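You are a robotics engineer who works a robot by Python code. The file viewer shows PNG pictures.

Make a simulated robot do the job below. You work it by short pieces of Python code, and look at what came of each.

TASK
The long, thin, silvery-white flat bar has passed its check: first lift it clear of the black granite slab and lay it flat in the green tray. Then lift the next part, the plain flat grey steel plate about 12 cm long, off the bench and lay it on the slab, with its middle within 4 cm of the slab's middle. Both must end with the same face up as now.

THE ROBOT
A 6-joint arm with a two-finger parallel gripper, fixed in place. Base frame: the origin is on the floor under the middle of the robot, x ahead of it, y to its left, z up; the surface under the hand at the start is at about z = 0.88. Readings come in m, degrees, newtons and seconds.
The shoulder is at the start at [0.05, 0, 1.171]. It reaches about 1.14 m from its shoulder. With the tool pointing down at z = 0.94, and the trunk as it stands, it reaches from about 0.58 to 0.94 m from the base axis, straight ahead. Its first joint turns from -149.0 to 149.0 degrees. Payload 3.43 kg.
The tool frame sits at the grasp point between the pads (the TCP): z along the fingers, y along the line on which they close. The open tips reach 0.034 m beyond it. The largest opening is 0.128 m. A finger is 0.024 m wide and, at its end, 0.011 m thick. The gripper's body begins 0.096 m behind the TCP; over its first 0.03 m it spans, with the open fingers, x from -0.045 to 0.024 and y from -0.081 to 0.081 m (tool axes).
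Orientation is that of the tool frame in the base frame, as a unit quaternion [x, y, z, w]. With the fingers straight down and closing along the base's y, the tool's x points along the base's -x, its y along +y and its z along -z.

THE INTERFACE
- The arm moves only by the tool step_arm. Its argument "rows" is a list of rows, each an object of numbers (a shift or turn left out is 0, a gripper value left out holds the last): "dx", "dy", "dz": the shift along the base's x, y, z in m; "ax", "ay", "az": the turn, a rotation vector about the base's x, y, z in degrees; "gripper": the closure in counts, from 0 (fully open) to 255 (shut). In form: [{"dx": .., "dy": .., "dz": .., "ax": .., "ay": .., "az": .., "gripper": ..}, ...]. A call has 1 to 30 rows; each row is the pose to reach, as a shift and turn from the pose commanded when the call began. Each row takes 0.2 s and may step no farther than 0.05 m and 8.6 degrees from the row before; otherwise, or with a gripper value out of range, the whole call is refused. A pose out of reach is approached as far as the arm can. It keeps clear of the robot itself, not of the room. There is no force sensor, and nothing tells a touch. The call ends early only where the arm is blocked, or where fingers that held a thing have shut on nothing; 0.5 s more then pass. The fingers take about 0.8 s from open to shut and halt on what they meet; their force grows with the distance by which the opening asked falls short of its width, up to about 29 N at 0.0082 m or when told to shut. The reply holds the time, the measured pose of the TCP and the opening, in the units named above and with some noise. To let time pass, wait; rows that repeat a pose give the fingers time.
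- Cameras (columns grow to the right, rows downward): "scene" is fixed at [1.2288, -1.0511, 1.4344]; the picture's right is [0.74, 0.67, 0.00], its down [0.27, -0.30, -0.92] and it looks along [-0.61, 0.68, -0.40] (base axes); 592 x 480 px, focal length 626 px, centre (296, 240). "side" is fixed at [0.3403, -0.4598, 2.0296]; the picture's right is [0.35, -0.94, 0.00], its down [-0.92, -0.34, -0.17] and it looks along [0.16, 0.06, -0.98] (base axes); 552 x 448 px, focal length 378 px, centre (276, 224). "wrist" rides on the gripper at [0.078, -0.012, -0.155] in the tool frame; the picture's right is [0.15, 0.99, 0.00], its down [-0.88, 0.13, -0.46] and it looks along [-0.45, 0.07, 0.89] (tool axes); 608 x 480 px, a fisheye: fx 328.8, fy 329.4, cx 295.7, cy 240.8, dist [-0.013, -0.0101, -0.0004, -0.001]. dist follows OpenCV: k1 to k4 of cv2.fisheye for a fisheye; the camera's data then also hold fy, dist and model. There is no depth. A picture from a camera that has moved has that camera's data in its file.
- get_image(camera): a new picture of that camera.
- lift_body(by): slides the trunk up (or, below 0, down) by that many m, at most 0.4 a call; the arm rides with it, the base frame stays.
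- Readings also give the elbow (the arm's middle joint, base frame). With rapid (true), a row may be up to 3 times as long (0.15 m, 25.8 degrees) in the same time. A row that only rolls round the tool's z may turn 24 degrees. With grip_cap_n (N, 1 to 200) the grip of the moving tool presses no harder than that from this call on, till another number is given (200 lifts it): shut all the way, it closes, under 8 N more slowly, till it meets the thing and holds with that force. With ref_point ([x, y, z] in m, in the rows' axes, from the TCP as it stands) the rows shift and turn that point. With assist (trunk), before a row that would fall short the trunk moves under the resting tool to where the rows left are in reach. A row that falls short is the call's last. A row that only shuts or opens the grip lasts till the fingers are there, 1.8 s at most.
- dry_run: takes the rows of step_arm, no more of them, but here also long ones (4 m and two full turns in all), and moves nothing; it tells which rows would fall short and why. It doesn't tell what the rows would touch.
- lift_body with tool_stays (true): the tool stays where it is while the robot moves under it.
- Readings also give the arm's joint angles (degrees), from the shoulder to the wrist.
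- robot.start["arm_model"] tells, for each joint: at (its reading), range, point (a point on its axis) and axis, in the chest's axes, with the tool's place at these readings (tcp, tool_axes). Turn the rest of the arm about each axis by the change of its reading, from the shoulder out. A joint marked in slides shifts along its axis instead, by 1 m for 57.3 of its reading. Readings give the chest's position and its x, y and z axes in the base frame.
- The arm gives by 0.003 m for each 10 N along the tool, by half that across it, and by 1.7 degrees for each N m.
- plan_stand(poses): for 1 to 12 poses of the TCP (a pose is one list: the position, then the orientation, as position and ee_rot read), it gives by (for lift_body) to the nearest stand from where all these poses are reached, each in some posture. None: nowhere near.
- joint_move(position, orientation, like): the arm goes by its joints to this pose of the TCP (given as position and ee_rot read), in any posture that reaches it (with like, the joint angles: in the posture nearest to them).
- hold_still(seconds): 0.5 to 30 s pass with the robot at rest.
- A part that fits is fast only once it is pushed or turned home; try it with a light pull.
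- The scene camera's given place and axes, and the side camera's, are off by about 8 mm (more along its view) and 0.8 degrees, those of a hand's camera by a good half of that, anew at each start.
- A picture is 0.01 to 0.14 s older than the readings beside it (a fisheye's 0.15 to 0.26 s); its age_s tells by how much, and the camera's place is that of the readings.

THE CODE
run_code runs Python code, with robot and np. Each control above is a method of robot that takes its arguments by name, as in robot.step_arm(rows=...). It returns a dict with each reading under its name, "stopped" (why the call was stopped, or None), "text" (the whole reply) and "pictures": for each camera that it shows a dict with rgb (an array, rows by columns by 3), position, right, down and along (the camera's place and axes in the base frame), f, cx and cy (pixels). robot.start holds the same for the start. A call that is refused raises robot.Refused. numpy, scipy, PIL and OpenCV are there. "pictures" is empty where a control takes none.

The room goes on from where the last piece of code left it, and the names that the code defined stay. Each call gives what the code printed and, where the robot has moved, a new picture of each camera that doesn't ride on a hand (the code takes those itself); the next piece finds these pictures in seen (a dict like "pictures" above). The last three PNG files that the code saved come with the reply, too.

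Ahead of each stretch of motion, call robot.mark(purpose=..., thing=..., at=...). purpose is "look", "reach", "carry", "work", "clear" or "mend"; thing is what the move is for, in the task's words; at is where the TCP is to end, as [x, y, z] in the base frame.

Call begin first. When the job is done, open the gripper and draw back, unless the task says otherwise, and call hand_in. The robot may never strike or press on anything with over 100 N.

Request:
begin()

```text
The code runs in /workdir/runs/start0.
time: 0.0
position: [0.8195, 0.0557, 1.1013]
ee_rot: [0.0, 1.0, 0.0, 0.001]
grip_width: 0.1282
joint angles: [-4.2, 102.8, 0.0, 15.6, 0.0, -102.8, 4.2]
elbow: [0.7203, 0.0507, 1.3262]
trunk travel left (down, up): [-0.646, 0.064]
chest position: [-0.0004, 0.0004, 1.1723]
chest axes: [[1.0, 0.0, 0.0], [0.0, 1.0, 0.0], [0.0, 0.0, 1.0]]
at 0 s; pictures: scene, side
```

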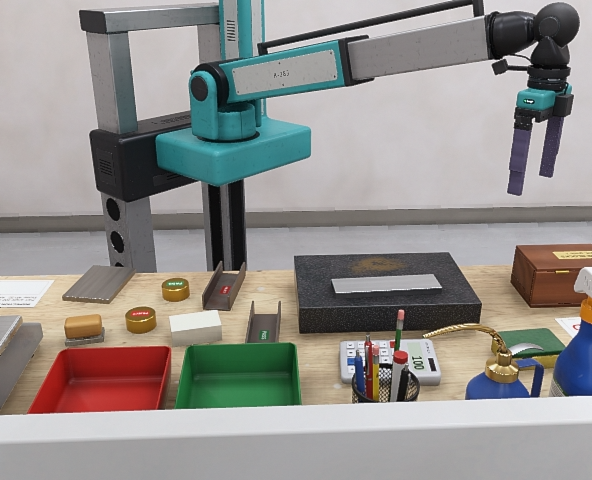

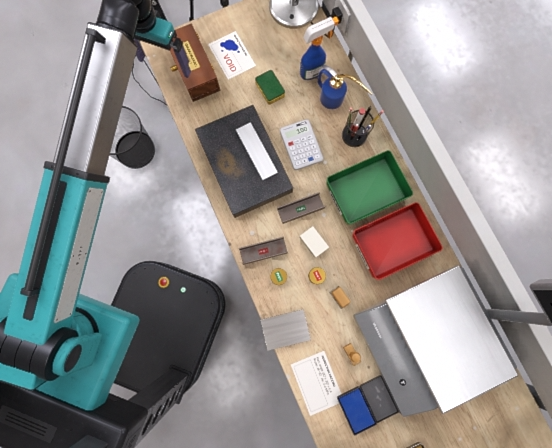

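```python
import cv2, json
from PIL import Image
S=robot.start
print(S.keys())
print(S['text'])
print(S['arm_model'])
for k,p in S['pictures'].items():
    print(k,{a:(b if a!='rgb' else b.shape) for a,b in p.items()})
def crop(p,box,s,name):
    im=Image.fromarray(p['rgb'] if isinstance(p,dict) else p).crop(box)
    im=im.resize((im.width*s,im.height*s),Image.LANCZOS); im.save(name)
w=robot.get_image(camera='wrist')
print(w.keys()); 
pw=w['pictures']['wrist']
print({a:(b if a!='rgb' else b.shape) for a,b in pw.items()})
crop(S['pictures']['scene'],(0,200,592,440),3,'a.png')
crop(S['pictures']['side'],(170,80,470,400),4,'b.png')
crop(pw,(0,0,608,480),2,'c.png')
```

```text
dict_keys(['stopped', 'text', 'time', 'position', 'ee_rot', 'grip_width', 'joint angles', 'elbow', 'trunk travel left (down, up)', 'chest position', 'chest axes', 'pictures', 'arm_model'])
time: 0.0
position: [0.8195, 0.0557, 1.1013]
ee_rot: [0.0, 1.0, 0.0, 0.001]
grip_width: 0.1282
joint angles: [-4.2, 102.8, 0.0, 15.6, 0.0, -102.8, 4.2]
elbow: [0.7203, 0.0507, 1.3262]
trunk travel left (down, up): [-0.646, 0.064]
chest position: [-0.0004, 0.0004, 1.1723]
chest axes: [[1.0, 0.0, 0.0], [0.0, 1.0, 0.0], [0.0, 0.0, 1.0]]
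{'at': [-4.17, 102.82, 0.0, 15.57, 0.0, -102.83, 4.17], 'range': [[-147.0, 147.0], [38.0, 138.0], [0.0, 0.0], [0.0, 22.0], [-164.0, 164.0], [-115.0, 115.0], [-172.0, 172.0]], 'point': [[0.05, 0.0, -0.1298], [0.0501, 0.0, 0.0002], [0.439, 0.0284, 0.0889], [0.7227, 0.049, 0.1536], [0.7227, 0.049, 0.1536], [0.82, 0.0561, 0.1758], [0.8199, 0.0561, 0.1108]], 'axis': [[0.0, 0.0, -1.0], [0.0728, -0.9973, 0.0], [0.0, 0.0, 0.0], [0.9725, 0.0709, 0.2219], [0.9725, 0.0709, 0.2219], [0.0728, -0.9973, 0.0], [-0.0001, 0.0, -1.0]], 'slides': [False, False, False, True, False, False, False], 'tcp': [0.8199, 0.0561, -0.0702], 'tool_axes': [[-1.0, 0.0, 0.0001], [0.0, 1.0, 0.0], [-0.0001, 0.0, -1.0]]}
scene {'position': array([ 1.2288, -1.0511,  1.4344]), 'right': array([0.7445, 0.6676, 0.    ]), 'down': array([ 0.2683, -0.2991, -0.9157]), 'along': array([-0.6114,  0.6817, -0.4018]), 'f': 625.9, 'cx': 296.0, 'cy': 240.0, 'age_s': 0.023, 'rgb': (480, 592, 3)}
wrist {'position': array([0.7418, 0.0462, 1.2569]), 'right': array([-1.456e-01,  9.893e-01, -6.000e-04]), 'down': array([0.8804, 0.1299, 0.4561]), 'along': array([ 0.4513,  0.066 , -0.8899]), 'f': 328.8, 'cx': 295.7, 'cy': 240.8, 'fy': 329.4, 'dist': array([-0.013 , -0.0101, -0.0004, -0.001 ]), 'model': 'fisheye', 'age_s': 0.176, 'rgb': (480, 608, 3)}
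side {'position': array([ 0.3403, -0.4598,  2.0296]), 'right': array([ 0.3499, -0.9368,  0.    ]), 'down': array([-0.9224, -0.3445, -0.1747]), 'along': array([ 0.1637,  0.0611, -0.9846]), 'f': 377.8, 'cx': 276.0, 'cy': 224.0, 'age_s': 0.024, 'rgb': (448, 552, 3)}
dict_keys(['stopped', 'text', 'taken', 'pictures'])
{'position': array([0.7418, 0.0462, 1.2569]), 'right': array([-1.456e-01,  9.893e-01, -6.000e-04]), 'down': array([0.8804, 0.1299, 0.4561]), 'along': array([ 0.4513,  0.066 , -0.8899]), 'f': 328.8, 'cx': 295.7, 'cy': 240.8, 'fy': 329.4, 'dist': array([-0.013 , -0.0101, -0.0004, -0.001 ]), 'model': 'fisheye', 'age_s': 0.176, 'rgb': (480, 608, 3)}
at 0 s; pictures: a.png, b.png, c.png
```

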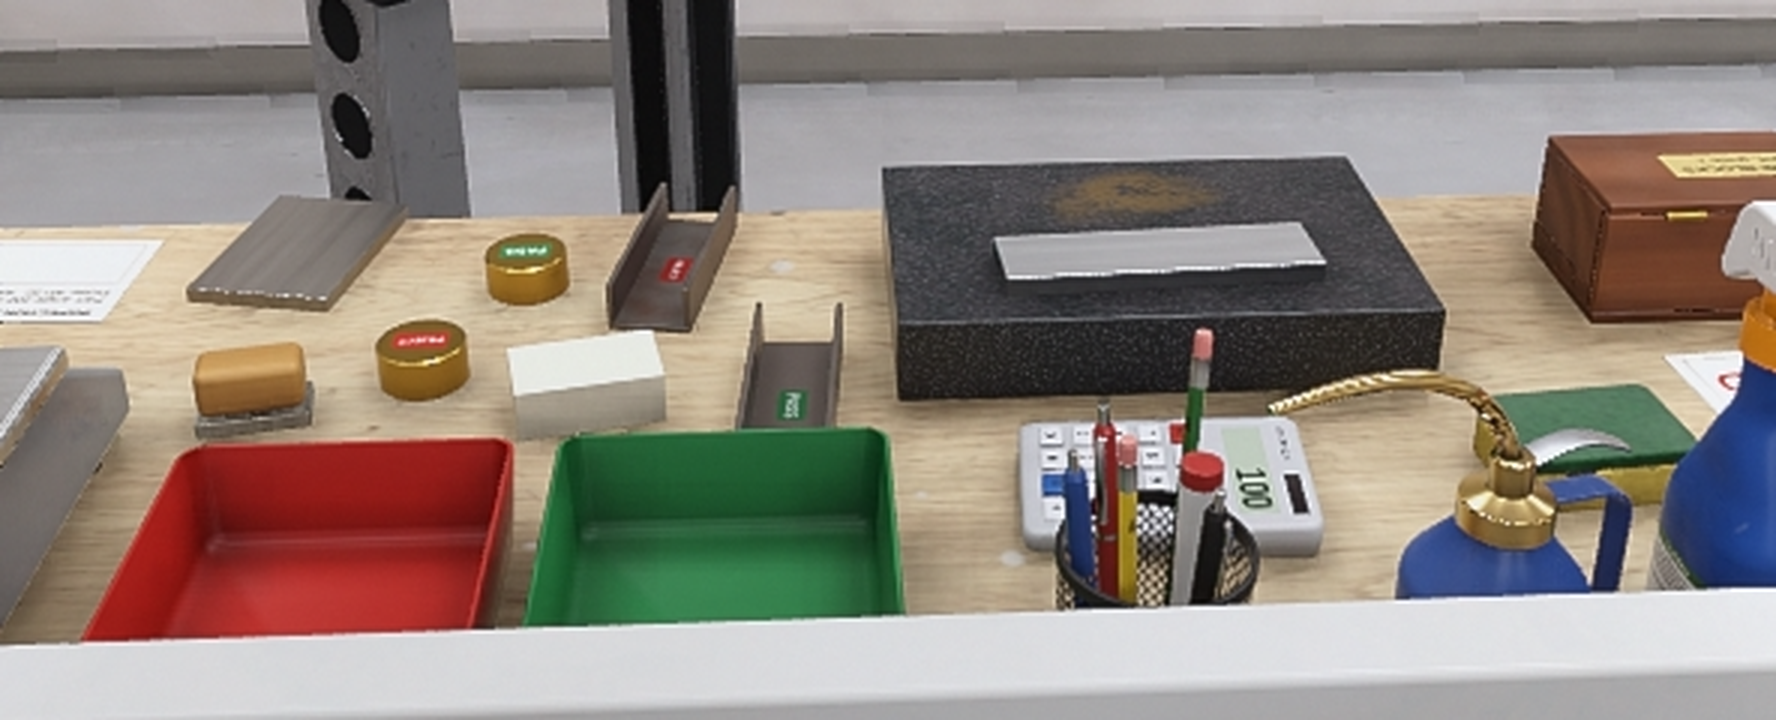

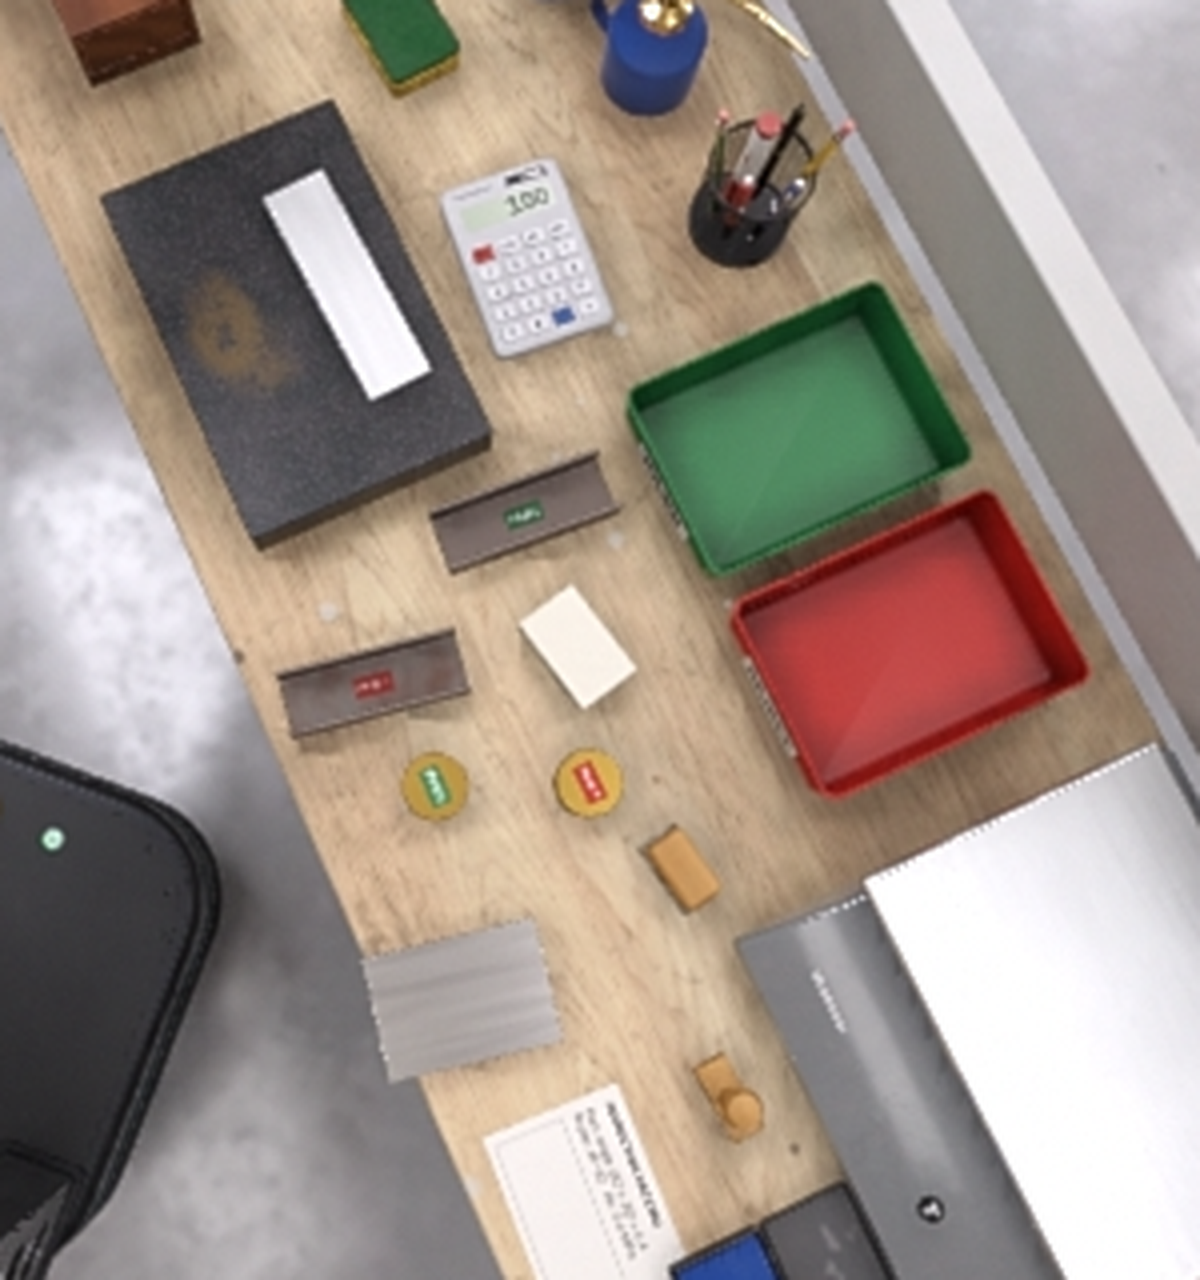

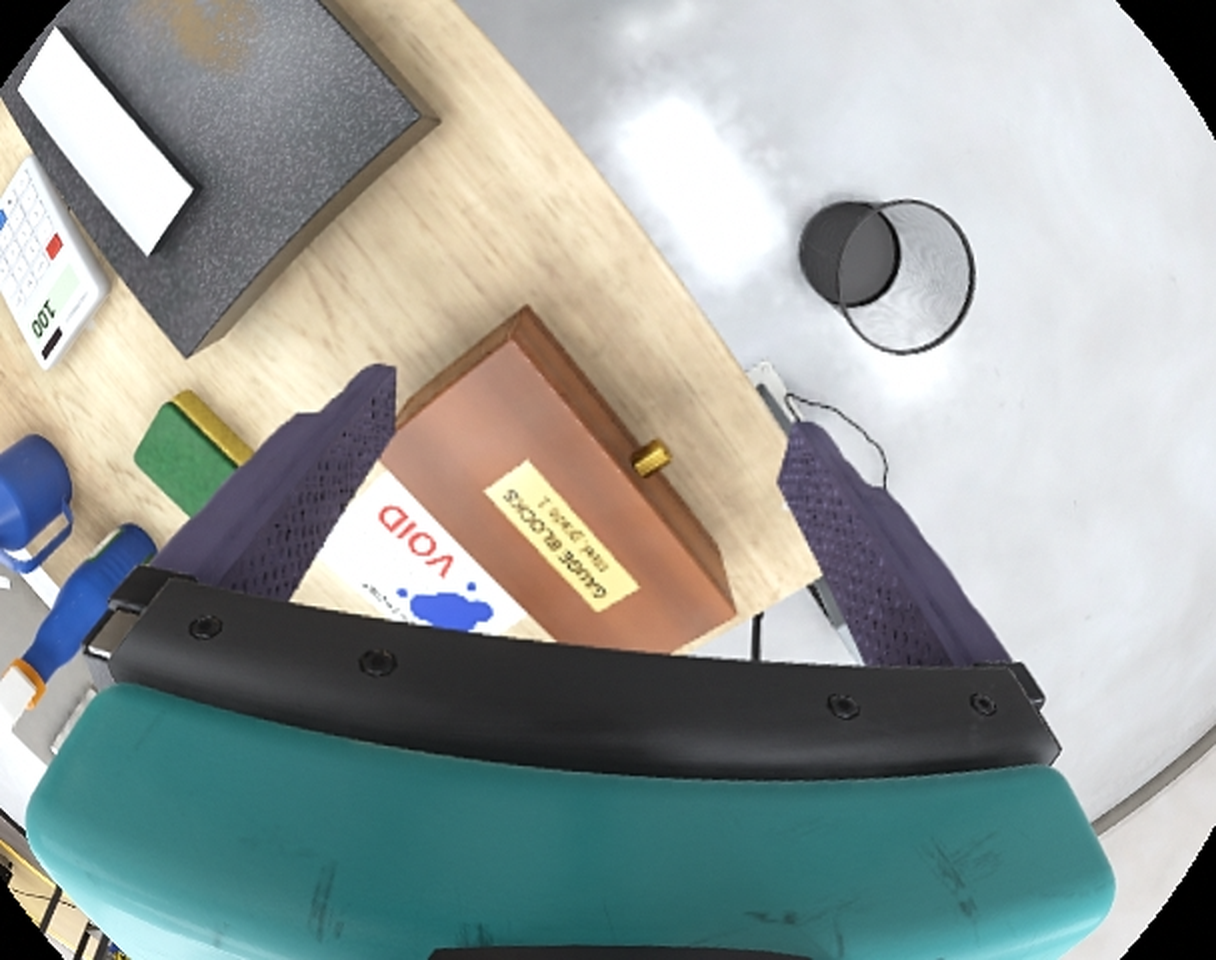

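```python
def avg(cam,n=8):
    ps=[robot.get_image(camera=cam)['pictures'][cam] for _ in range(n)]
    p=dict(ps[-1]); p['rgb']=np.clip(np.mean([q['rgb'].astype(float) for q in ps],0)+.5,0,255).astype(np.uint8)
    for k in ['position','right','down','along']:
        p[k]=np.mean([q[k] for q in ps],0)
    return p
sc0=avg('scene'); sd0=avg('side'); w0=avg('wrist')
from PIL import ImageDraw
def zoom(p,box,s,name,step=10,pts=None,gamma=1):
    a=p['rgb'] if isinstance(p,dict) else p
    if gamma!=1: a=(255*(a/255.)**gamma).astype(np.uint8)
    im=Image.fromarray(a).crop(box)
    im=im.resize((im.width*s,im.height*s),Image.BICUBIC); d=ImageDraw.Draw(im)
    for x in range((box[0]//step+1)*step,box[2],step):
        X=(x-box[0]+.5)*s; d.line([(X,0),(X,8)],fill=(255,0,0)); d.text((X+2,8),str(x),fill=(255,0,0))
    for y in range((box[1]//step+1)*step,box[3],step):
        Y=(y-box[1]+.5)*s; d.line([(0,Y),(8,Y)],fill=(255,0,0)); d.text((10,Y-5),str(y),fill=(255,0,0))
    if pts is not None:
        for u,v in pts:
            X=(u-box[0]+.5)*s;Y=(v-box[1]+.5)*s
            d.line([(X-5,Y),(X+5,Y)],fill=(255,0,255)); d.line([(X,Y-5),(X,Y+5)],fill=(255,0,255))
    im.save(name)
zoom(sc0,(280,240,500,345),7,'a.png')
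zoom(sd0,(185,95,305,225),9,'b.png')
zoom(w0,(0,0,240,200),6,'c.png')
```

```text
at 0 s; pictures: a.png, b.png, c.png
```

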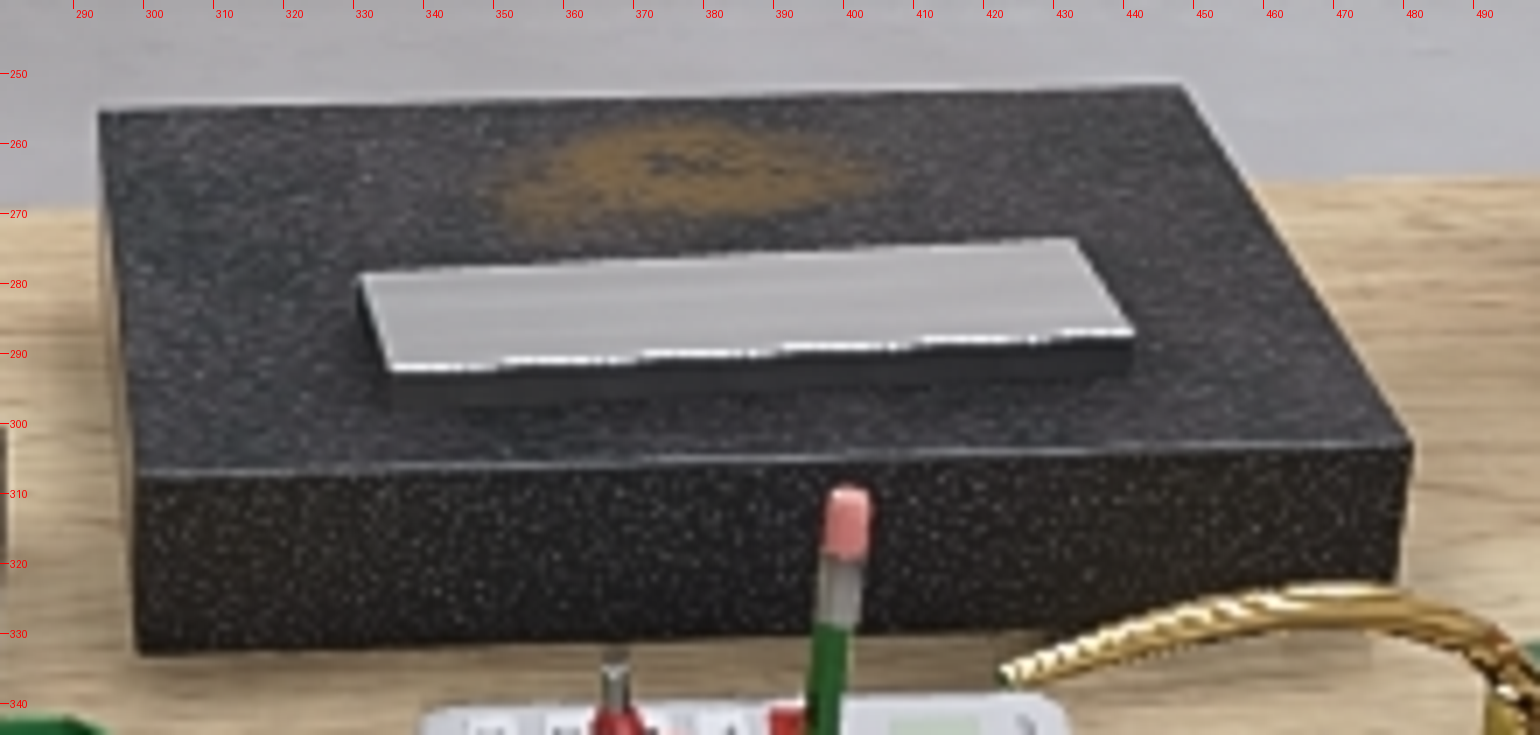

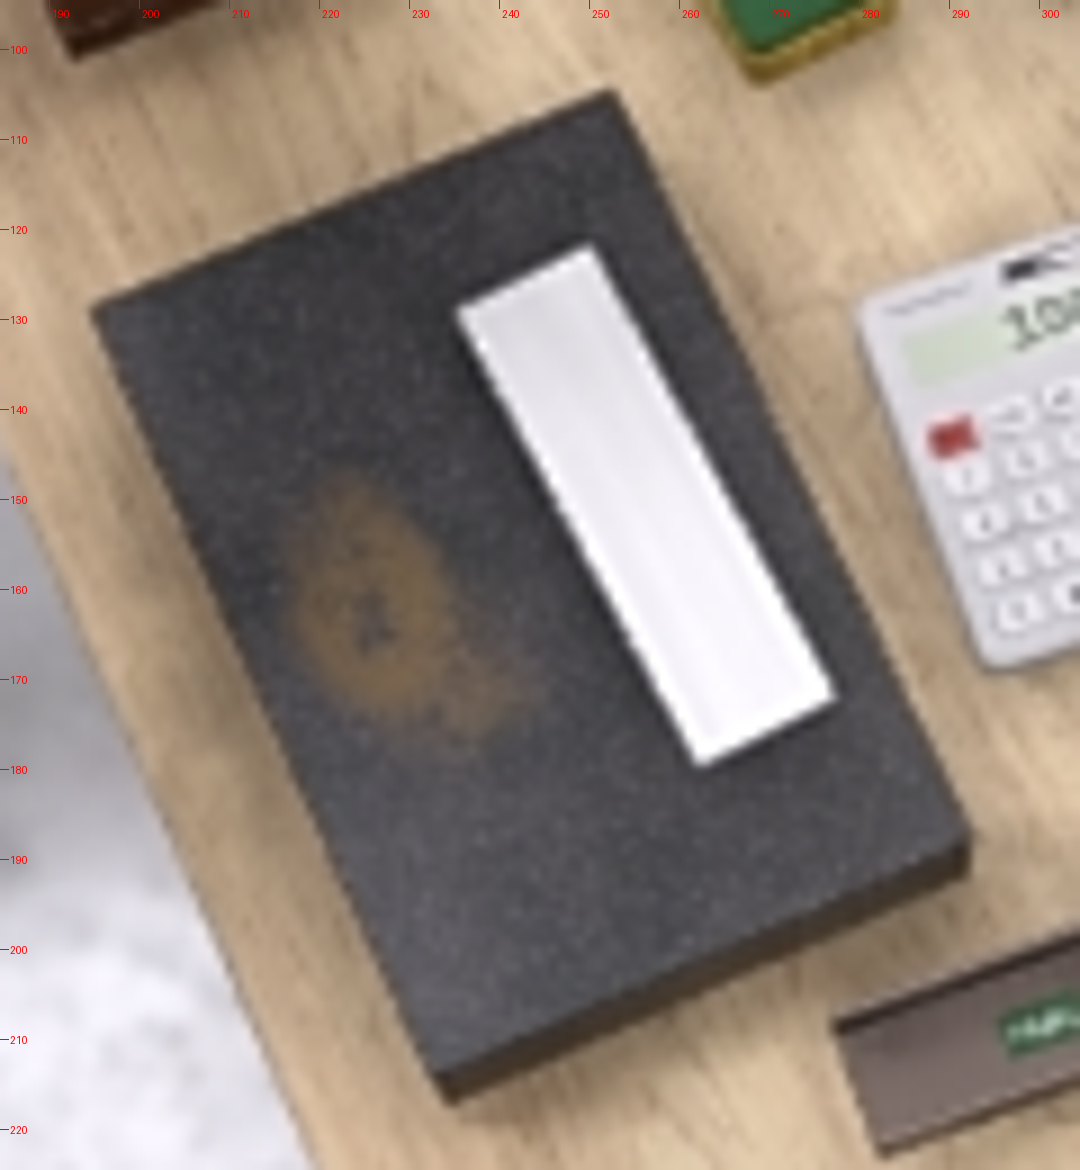

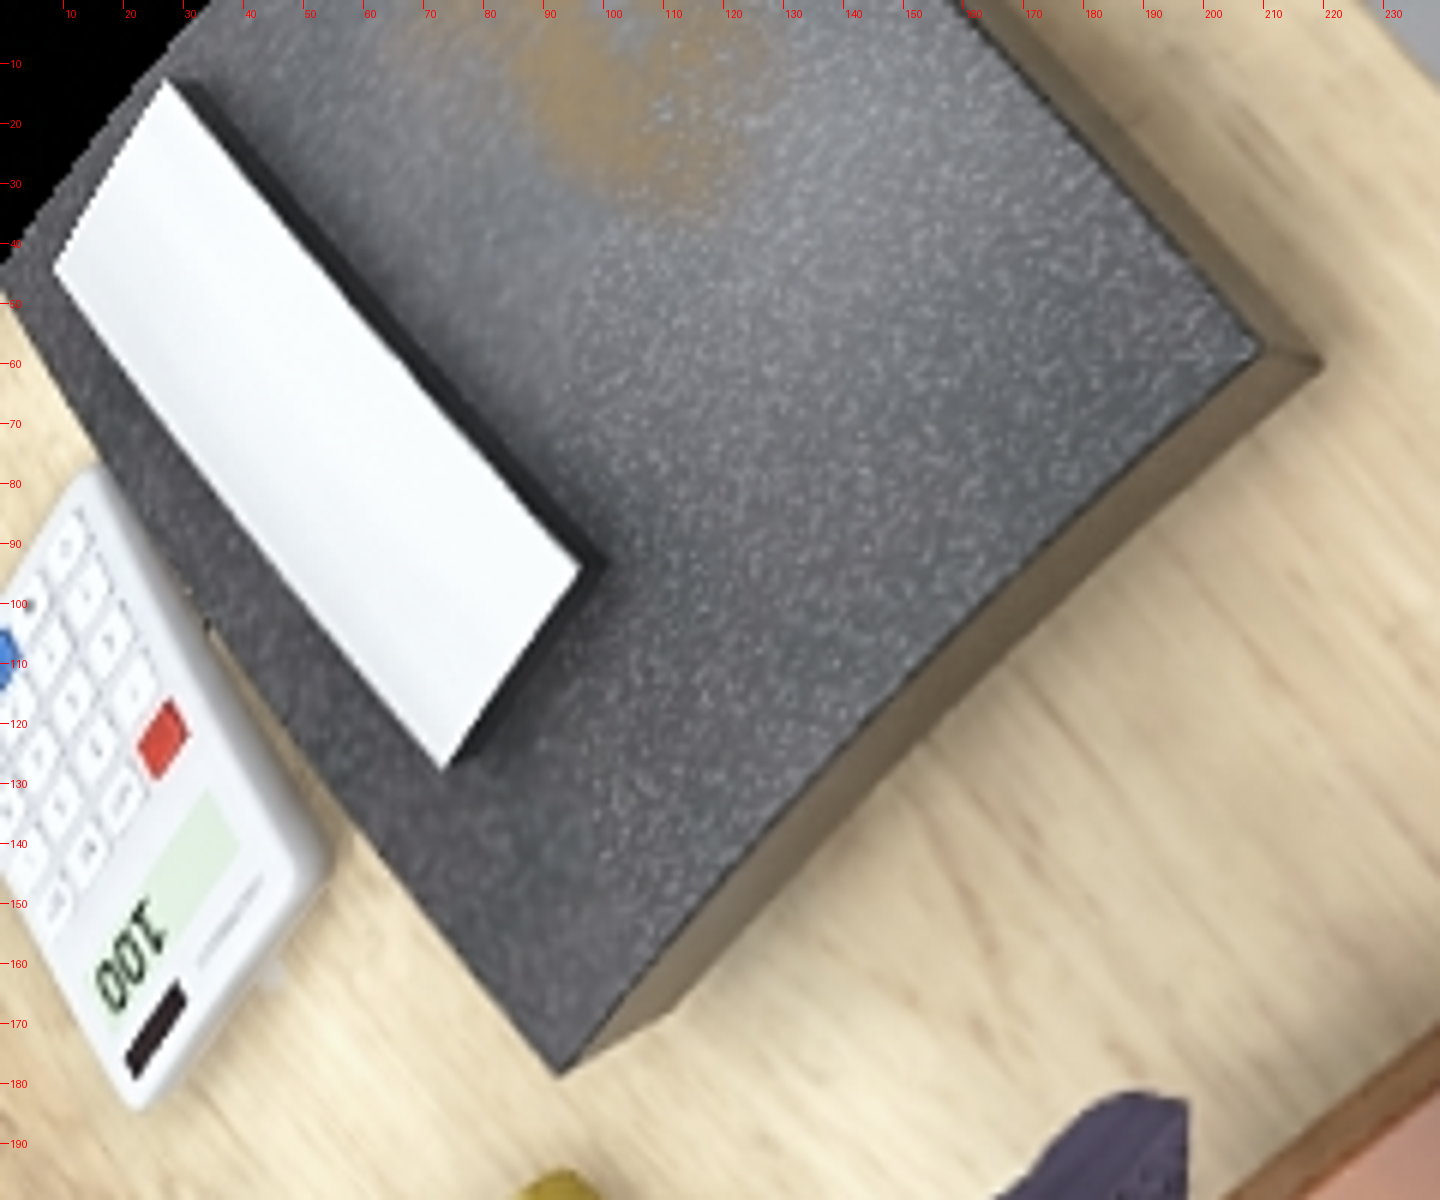

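```python
zoom(sc0,(50,250,320,420),6,'a.png')
zoom(sd0,(315,140,450,290),8,'b.png')
zoom(sd0,(230,225,370,365),8,'c.png')
```

```text
at 0 s; pictures: a.png, b.png, c.png
```

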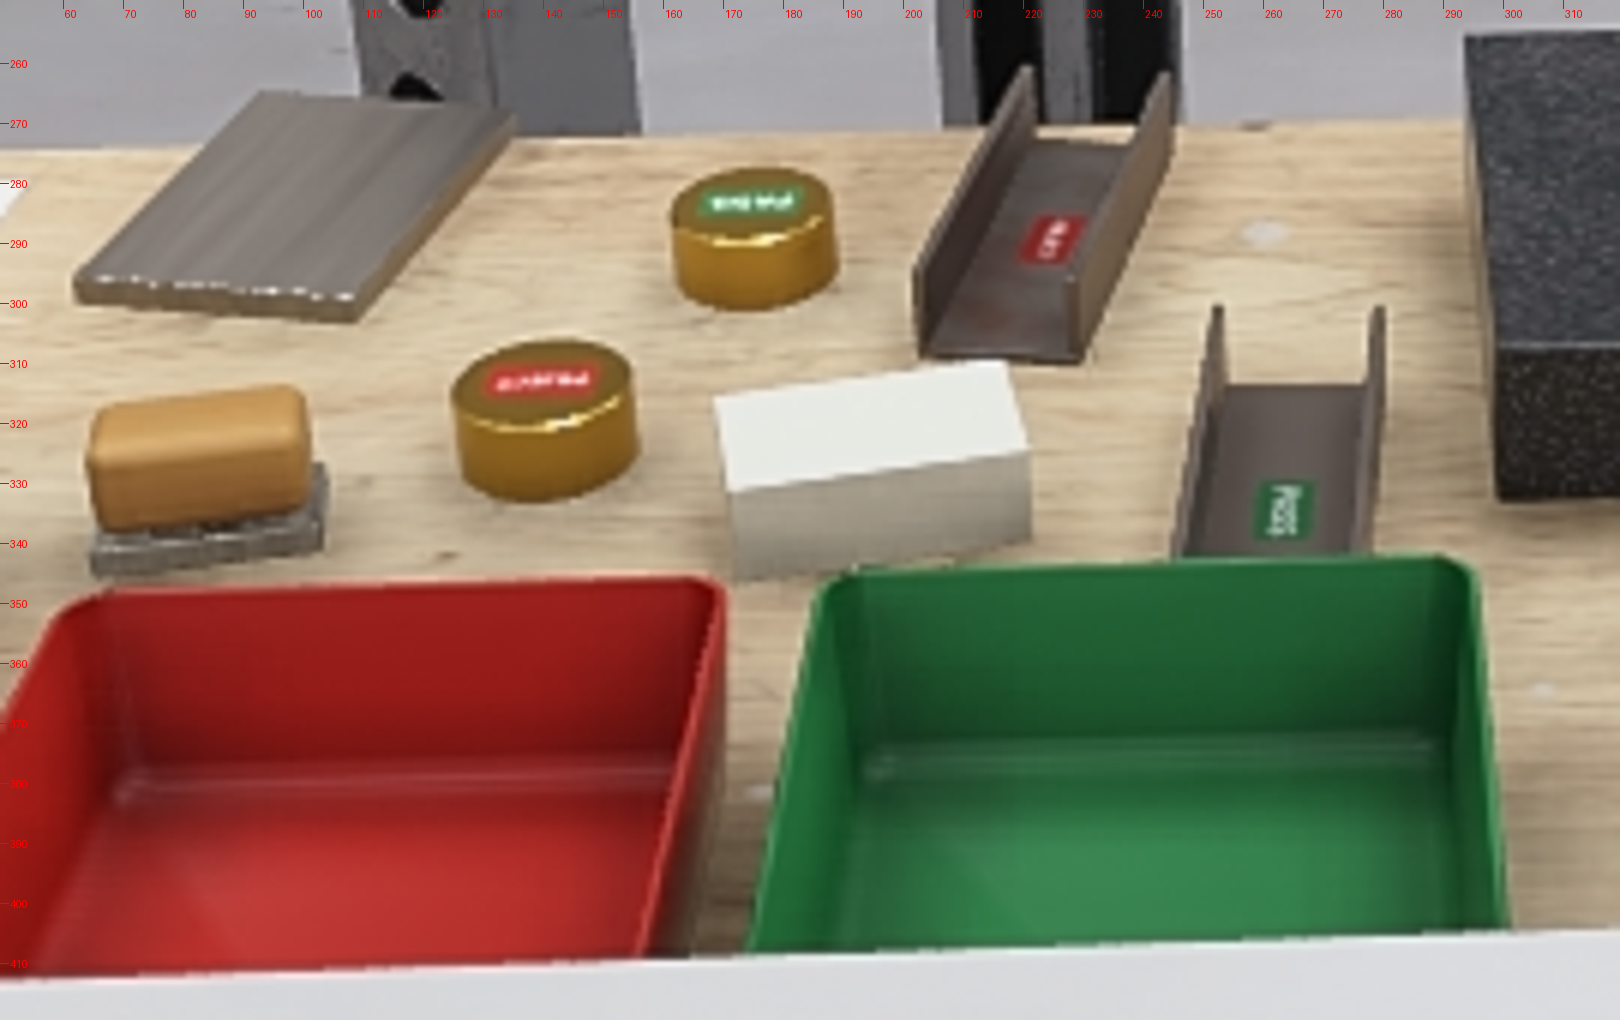

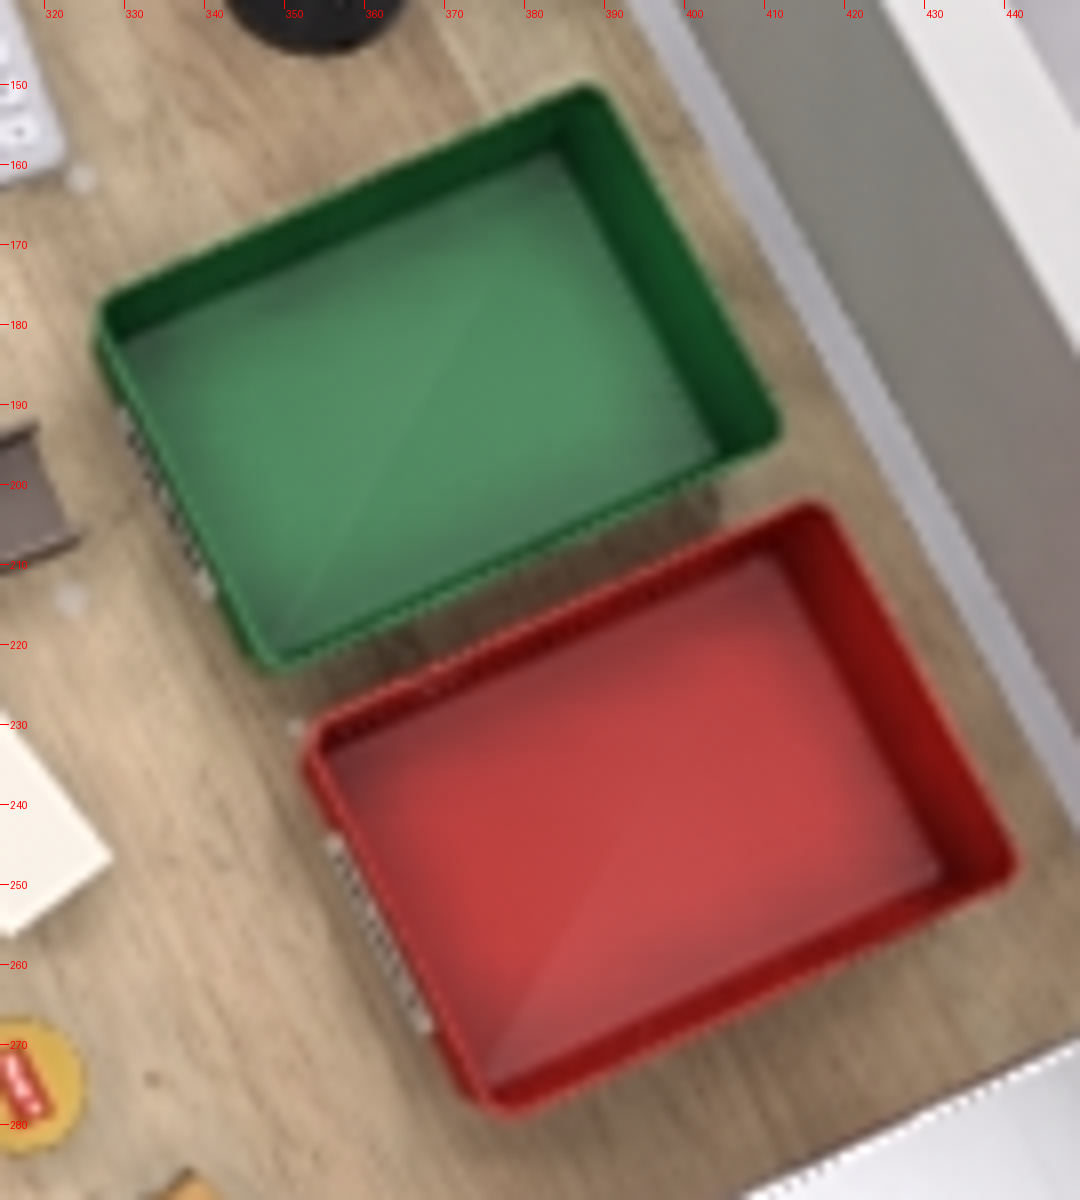

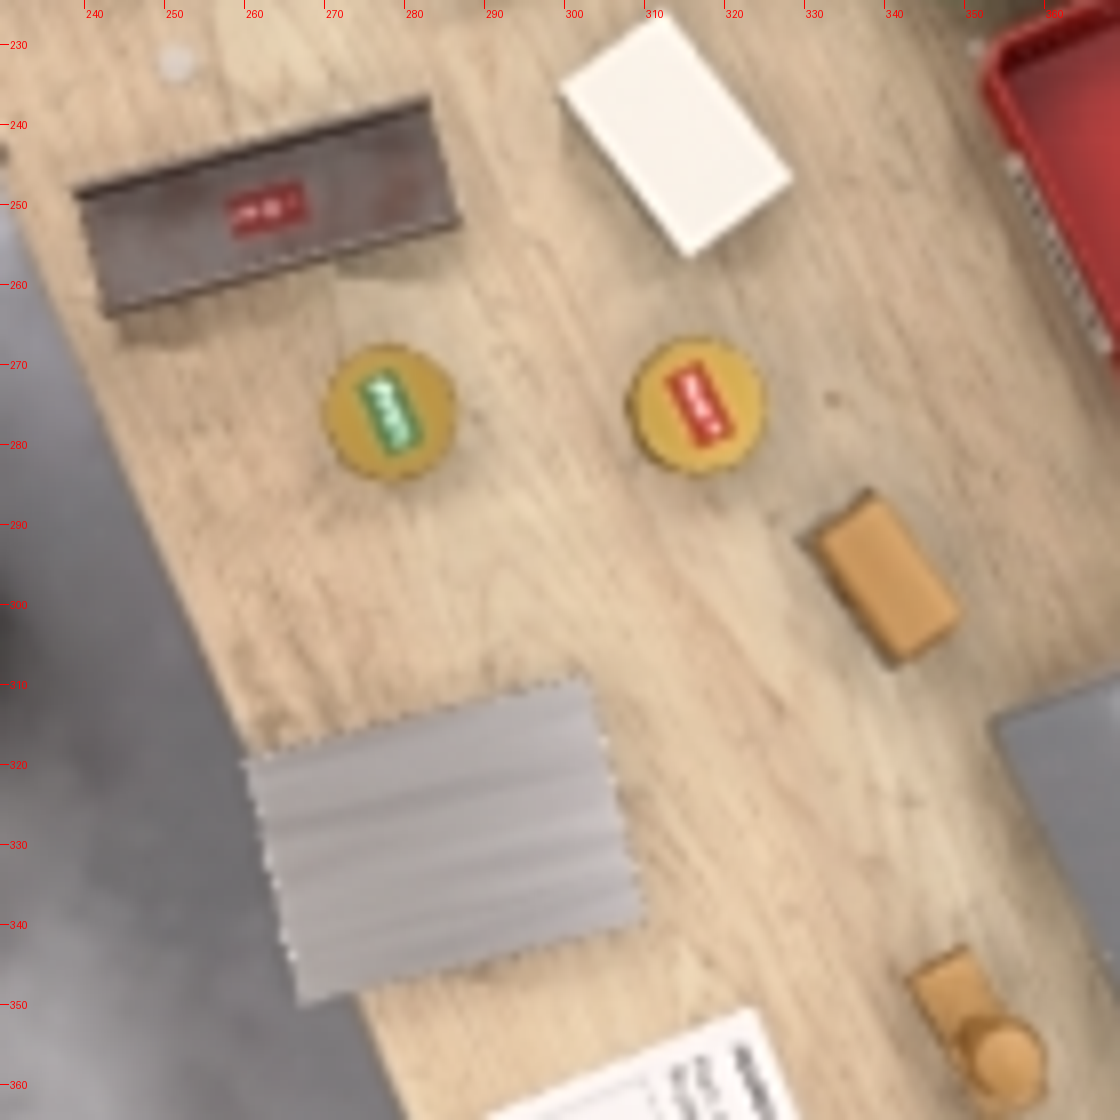

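```python
from scipy.spatial.transform import Rotation as R
from scipy.optimize import least_squares
np.set_printoptions(precision=4,suppress=True,linewidth=150)
def M(p): return np.array([p['right'],p['down'],p['along']]).T
def proj(p,X):
    X=np.atleast_2d(X); c=(X-p['position'])@M(p)
    if p.get('model')=='fisheye':
        r=np.hypot(c[:,0],c[:,1]); th=np.arctan2(r,c[:,2]); k=p['dist']
        td=th*(1+k[0]*th**2+k[1]*th**4+k[2]*th**6+k[3]*th**8)
        return np.c_[p['cx']+p['f']*td*c[:,0]/r,p['cy']+p['fy']*td*c[:,1]/r]
    return np.c_[p['cx']+p['f']*c[:,0]/c[:,2],p['cy']+p['f']*c[:,1]/c[:,2]]
def ray(p,uv):
    if p.get('model')=='fisheye':
        x=(uv[0]-p['cx'])/p['f'];y=(uv[1]-p['cy'])/p['fy'];td=np.hypot(x,y);th=td;k=p['dist']
        for _ in range(20): th=td/(1+k[0]*th**2+k[1]*th**4+k[2]*th**6+k[3]*th**8)
        d=np.array([np.sin(th)*x/td,np.sin(th)*y/td,np.cos(th)])
    else:
        d=np.array([(uv[0]-p['cx'])/p['f'],(uv[1]-p['cy'])/p['f'],1])
    d=M(p)@d; return d/np.linalg.norm(d)
def onz(p,uv,z):
    d=ray(p,uv); return p['position']+d*(z-p['position'][2])/d[2]
def tri(obs):
    A=np.zeros((3,3));b=np.zeros(3)
    for p,uv in obs:
        d=ray(p,uv);P=np.eye(3)-np.outer(d,d);A+=P;b+=P@p['position']
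    return np.linalg.solve(A,b)
def corr(p,c):
    q=dict(p); m=M(p); q['position']=p['position']+m@c[:3]
    m2=m@R.from_rotvec(c[3:]).as_matrix(); q['right'],q['down'],q['along']=m2.T; return q
def Z(b,s): return lambda X,Y:(b[0]+X/s,b[1]+Y/s)
a=Z((280,240),7);b=Z((185,95),9);c=Z((0,0),6);a2=Z((50,250),6);b2=Z((315,140),8);b3=Z((230,225),8)
PIC={'sc0':('scene',sc0),'sd0':('side',sd0),'w0':('wrist',w0)}
OBS={
'slabA':{'sc0':a(98,111),'sd0':b(437,1077)},
'slabB':{'sc0':a(1183,85),'sd0':b(90,310),'w0':c(1263,348)},
'slabC':{'sc0':a(1413,441),'sd0':b(614,87),'w0':c(558,1079)},
'slabD':{'sc0':a(136,475),'sd0':b(973,835)},
'slabDb':{'sc0':a(137,656),'sd0':b(968,876)},
'slabBb':{'w0':c(1325,366)},
'slabAb':{'sd0':b(452,1107)},
'barA':{'sc0':a(357,274),'sd0':b(699,768),'w0':c(166,77)},
'barB':{'sc0':a(1075,237),'sd0':b(456,311),'w0':c(582,567)},
'barC':{'sc0':a(1136,333),'sd0':b(591,243),'w0':c(443,772)},
'barD':{'sc0':a(390,372),'sd0':b(837,697),'w0':c(52,268)},
'barBb':{'w0':c(607,563)},
'barCb':{'sc0':a(1133,373)},
'plA':{'sc0':a2(260,91),'sd0':b3(301,1006)},
'plB':{'sc0':a2(516,111),'sd0':b3(245,762)},
'plC':{'sc0':a2(354,298),'sd0':b3(588,674)},
'plD':{'sc0':a2(73,277),'sd0':b3(648,919)},
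'plCb':{'sc0':a2(356,323)},
'plDb':{'sc0':a2(76,302)},
'wA':{'sc0':a2(713,398),'sd0':b3(689,259)},
'wB':{'sc0':a2(1004,360),'sd0':b3(559,91)},
'wC':{'sc0':a2(1030,449),'sd0':b3(663,10)},
'wD':{'sc0':a2(728,491),'sd0':b3(795,178)},
'spot1':{'sc0':a2(1264,233),'sd0':b3(176,64)},
'spot2':{'sc0':a2(447,555),'sd0':b3(833,399)},
'pass':{'sc0':a2(752,202),'sd0':b3(391,412)},
'rej':{'sc0':a2(543,380),'sd0':b3(700,405)},
'calcred':{'sd0':b(952,438),'w0':c(163,739)},
}
for k,o in OBS.items():
    if len(o)>1:
        X=tri([(PIC[n][1],uv) for n,uv in o.items()])
        print(k,X,[np.round(proj(PIC[n][1],X)[0]-uv,1) for n,uv in o.items()])
```

```text
slabA [ 0.5084 -0.2603  0.931 ] [array([-2.4,  0.6]), array([-0.7, -1.4])]
slabB [ 0.7191 -0.0451  0.9263] [array([-0.8,  2.2]), array([-1.4, -1.9]), array([-3. , -3.1])]
slabC [ 0.8595 -0.1853  0.9267] [array([0.1, 2.6]), array([-1.2, -1.8]), array([-3. , -3.6])]
slabD [ 0.6468 -0.3987  0.9311] [array([-2. ,  0.5]), array([-0.5, -1. ])]
slabDb [ 0.6463 -0.3989  0.8824] [array([-2.5,  0.6]), array([-0.6, -1.2])]
barA [ 0.6367 -0.3041  0.9387] [array([-1.2,  2.7]), array([-0.7, -1.9]), array([-1.2, -2.8])]
barB [ 0.7576 -0.1685  0.9394] [array([-0.5,  2.3]), array([-1. , -1.6]), array([-2.3, -2.8])]
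barC [ 0.7957 -0.2028  0.9395] [array([0.2, 2.5]), array([-1.1, -1.3]), array([-2.8, -2.8])]
barD [ 0.6748 -0.3381  0.9389] [array([-0.9,  3. ]), array([-1. , -1.6]), array([-1.8, -2.3])]
plA [ 0.1758 -0.4911  0.8881] [array([-3.5,  0.1]), array([-1.4, -1.9])]
plB [ 0.2489 -0.4415  0.8862] [array([-3.5,  0.3]), array([-1.3, -1.9])]
plC [ 0.3223 -0.5492  0.8883] [array([-3.6,  0.2]), array([-1.3, -1.7])]
plD [ 0.2481 -0.5986  0.8887] [array([-3.8,  0.1]), array([-1.4, -1.8])]
wA [ 0.4772 -0.5327  0.9077] [array([-3.3,  0.4]), array([-1. , -1.5])]
wB [ 0.5201 -0.4659  0.9071] [array([-3.4,  0.6]), array([-1. , -1.6])]
wC [ 0.5622 -0.4928  0.9079] [array([-3. ,  0.5]), array([-0.8, -1.4])]
wD [ 0.5193 -0.5599  0.9083] [array([-3.3,  0.4]), array([-1. , -1.4])]
spot1 [ 0.4825 -0.3252  0.8775] [array([-2.5,  0.5]), array([-0.7, -1.3])]
spot2 [ 0.4496 -0.6029  0.8794] [array([-3.5,  0.3]), array([-1.1, -1.4])]
pass [ 0.386  -0.4486  0.9031] [array([-3. ,  0.4]), array([-1. , -1.5])]
rej [ 0.4282 -0.5544  0.9038] [array([-3.4,  0.3]), array([-1.1, -1.5])]
calcred [ 0.7962 -0.3417  0.8804] [array([ 0.5, -0.8]), array([ 0.6, -1.8])]
at 0 s; pictures: none, as the robot has not moved
```

```python
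def Rq(q): return R.from_quat(q).as_matrix()
def tool_pts(r,pts): return np.array(r['position'])+np.array(pts)@Rq(r['ee_rot']).T
def tips(r):
    g=r['grip_width']/2
    return tool_pts(r,[[sx*.012,sy*(g+t),.034] for sy in(-1,1) for sx in(-1,1) for t in (0,.011)])
zoom(sc0,(480,70,592,210),8,'a.png',pts=proj(sc0,tips(S))-.5)
zoom(w0,(100,140,500,340),4,'b.png',pts=proj(w0,tips(S))-.5,step=20)
zoom(sc0,(50,250,150,315),14,'c.png')
```

```text
at 0 s; pictures: a.png, b.png, c.png
```

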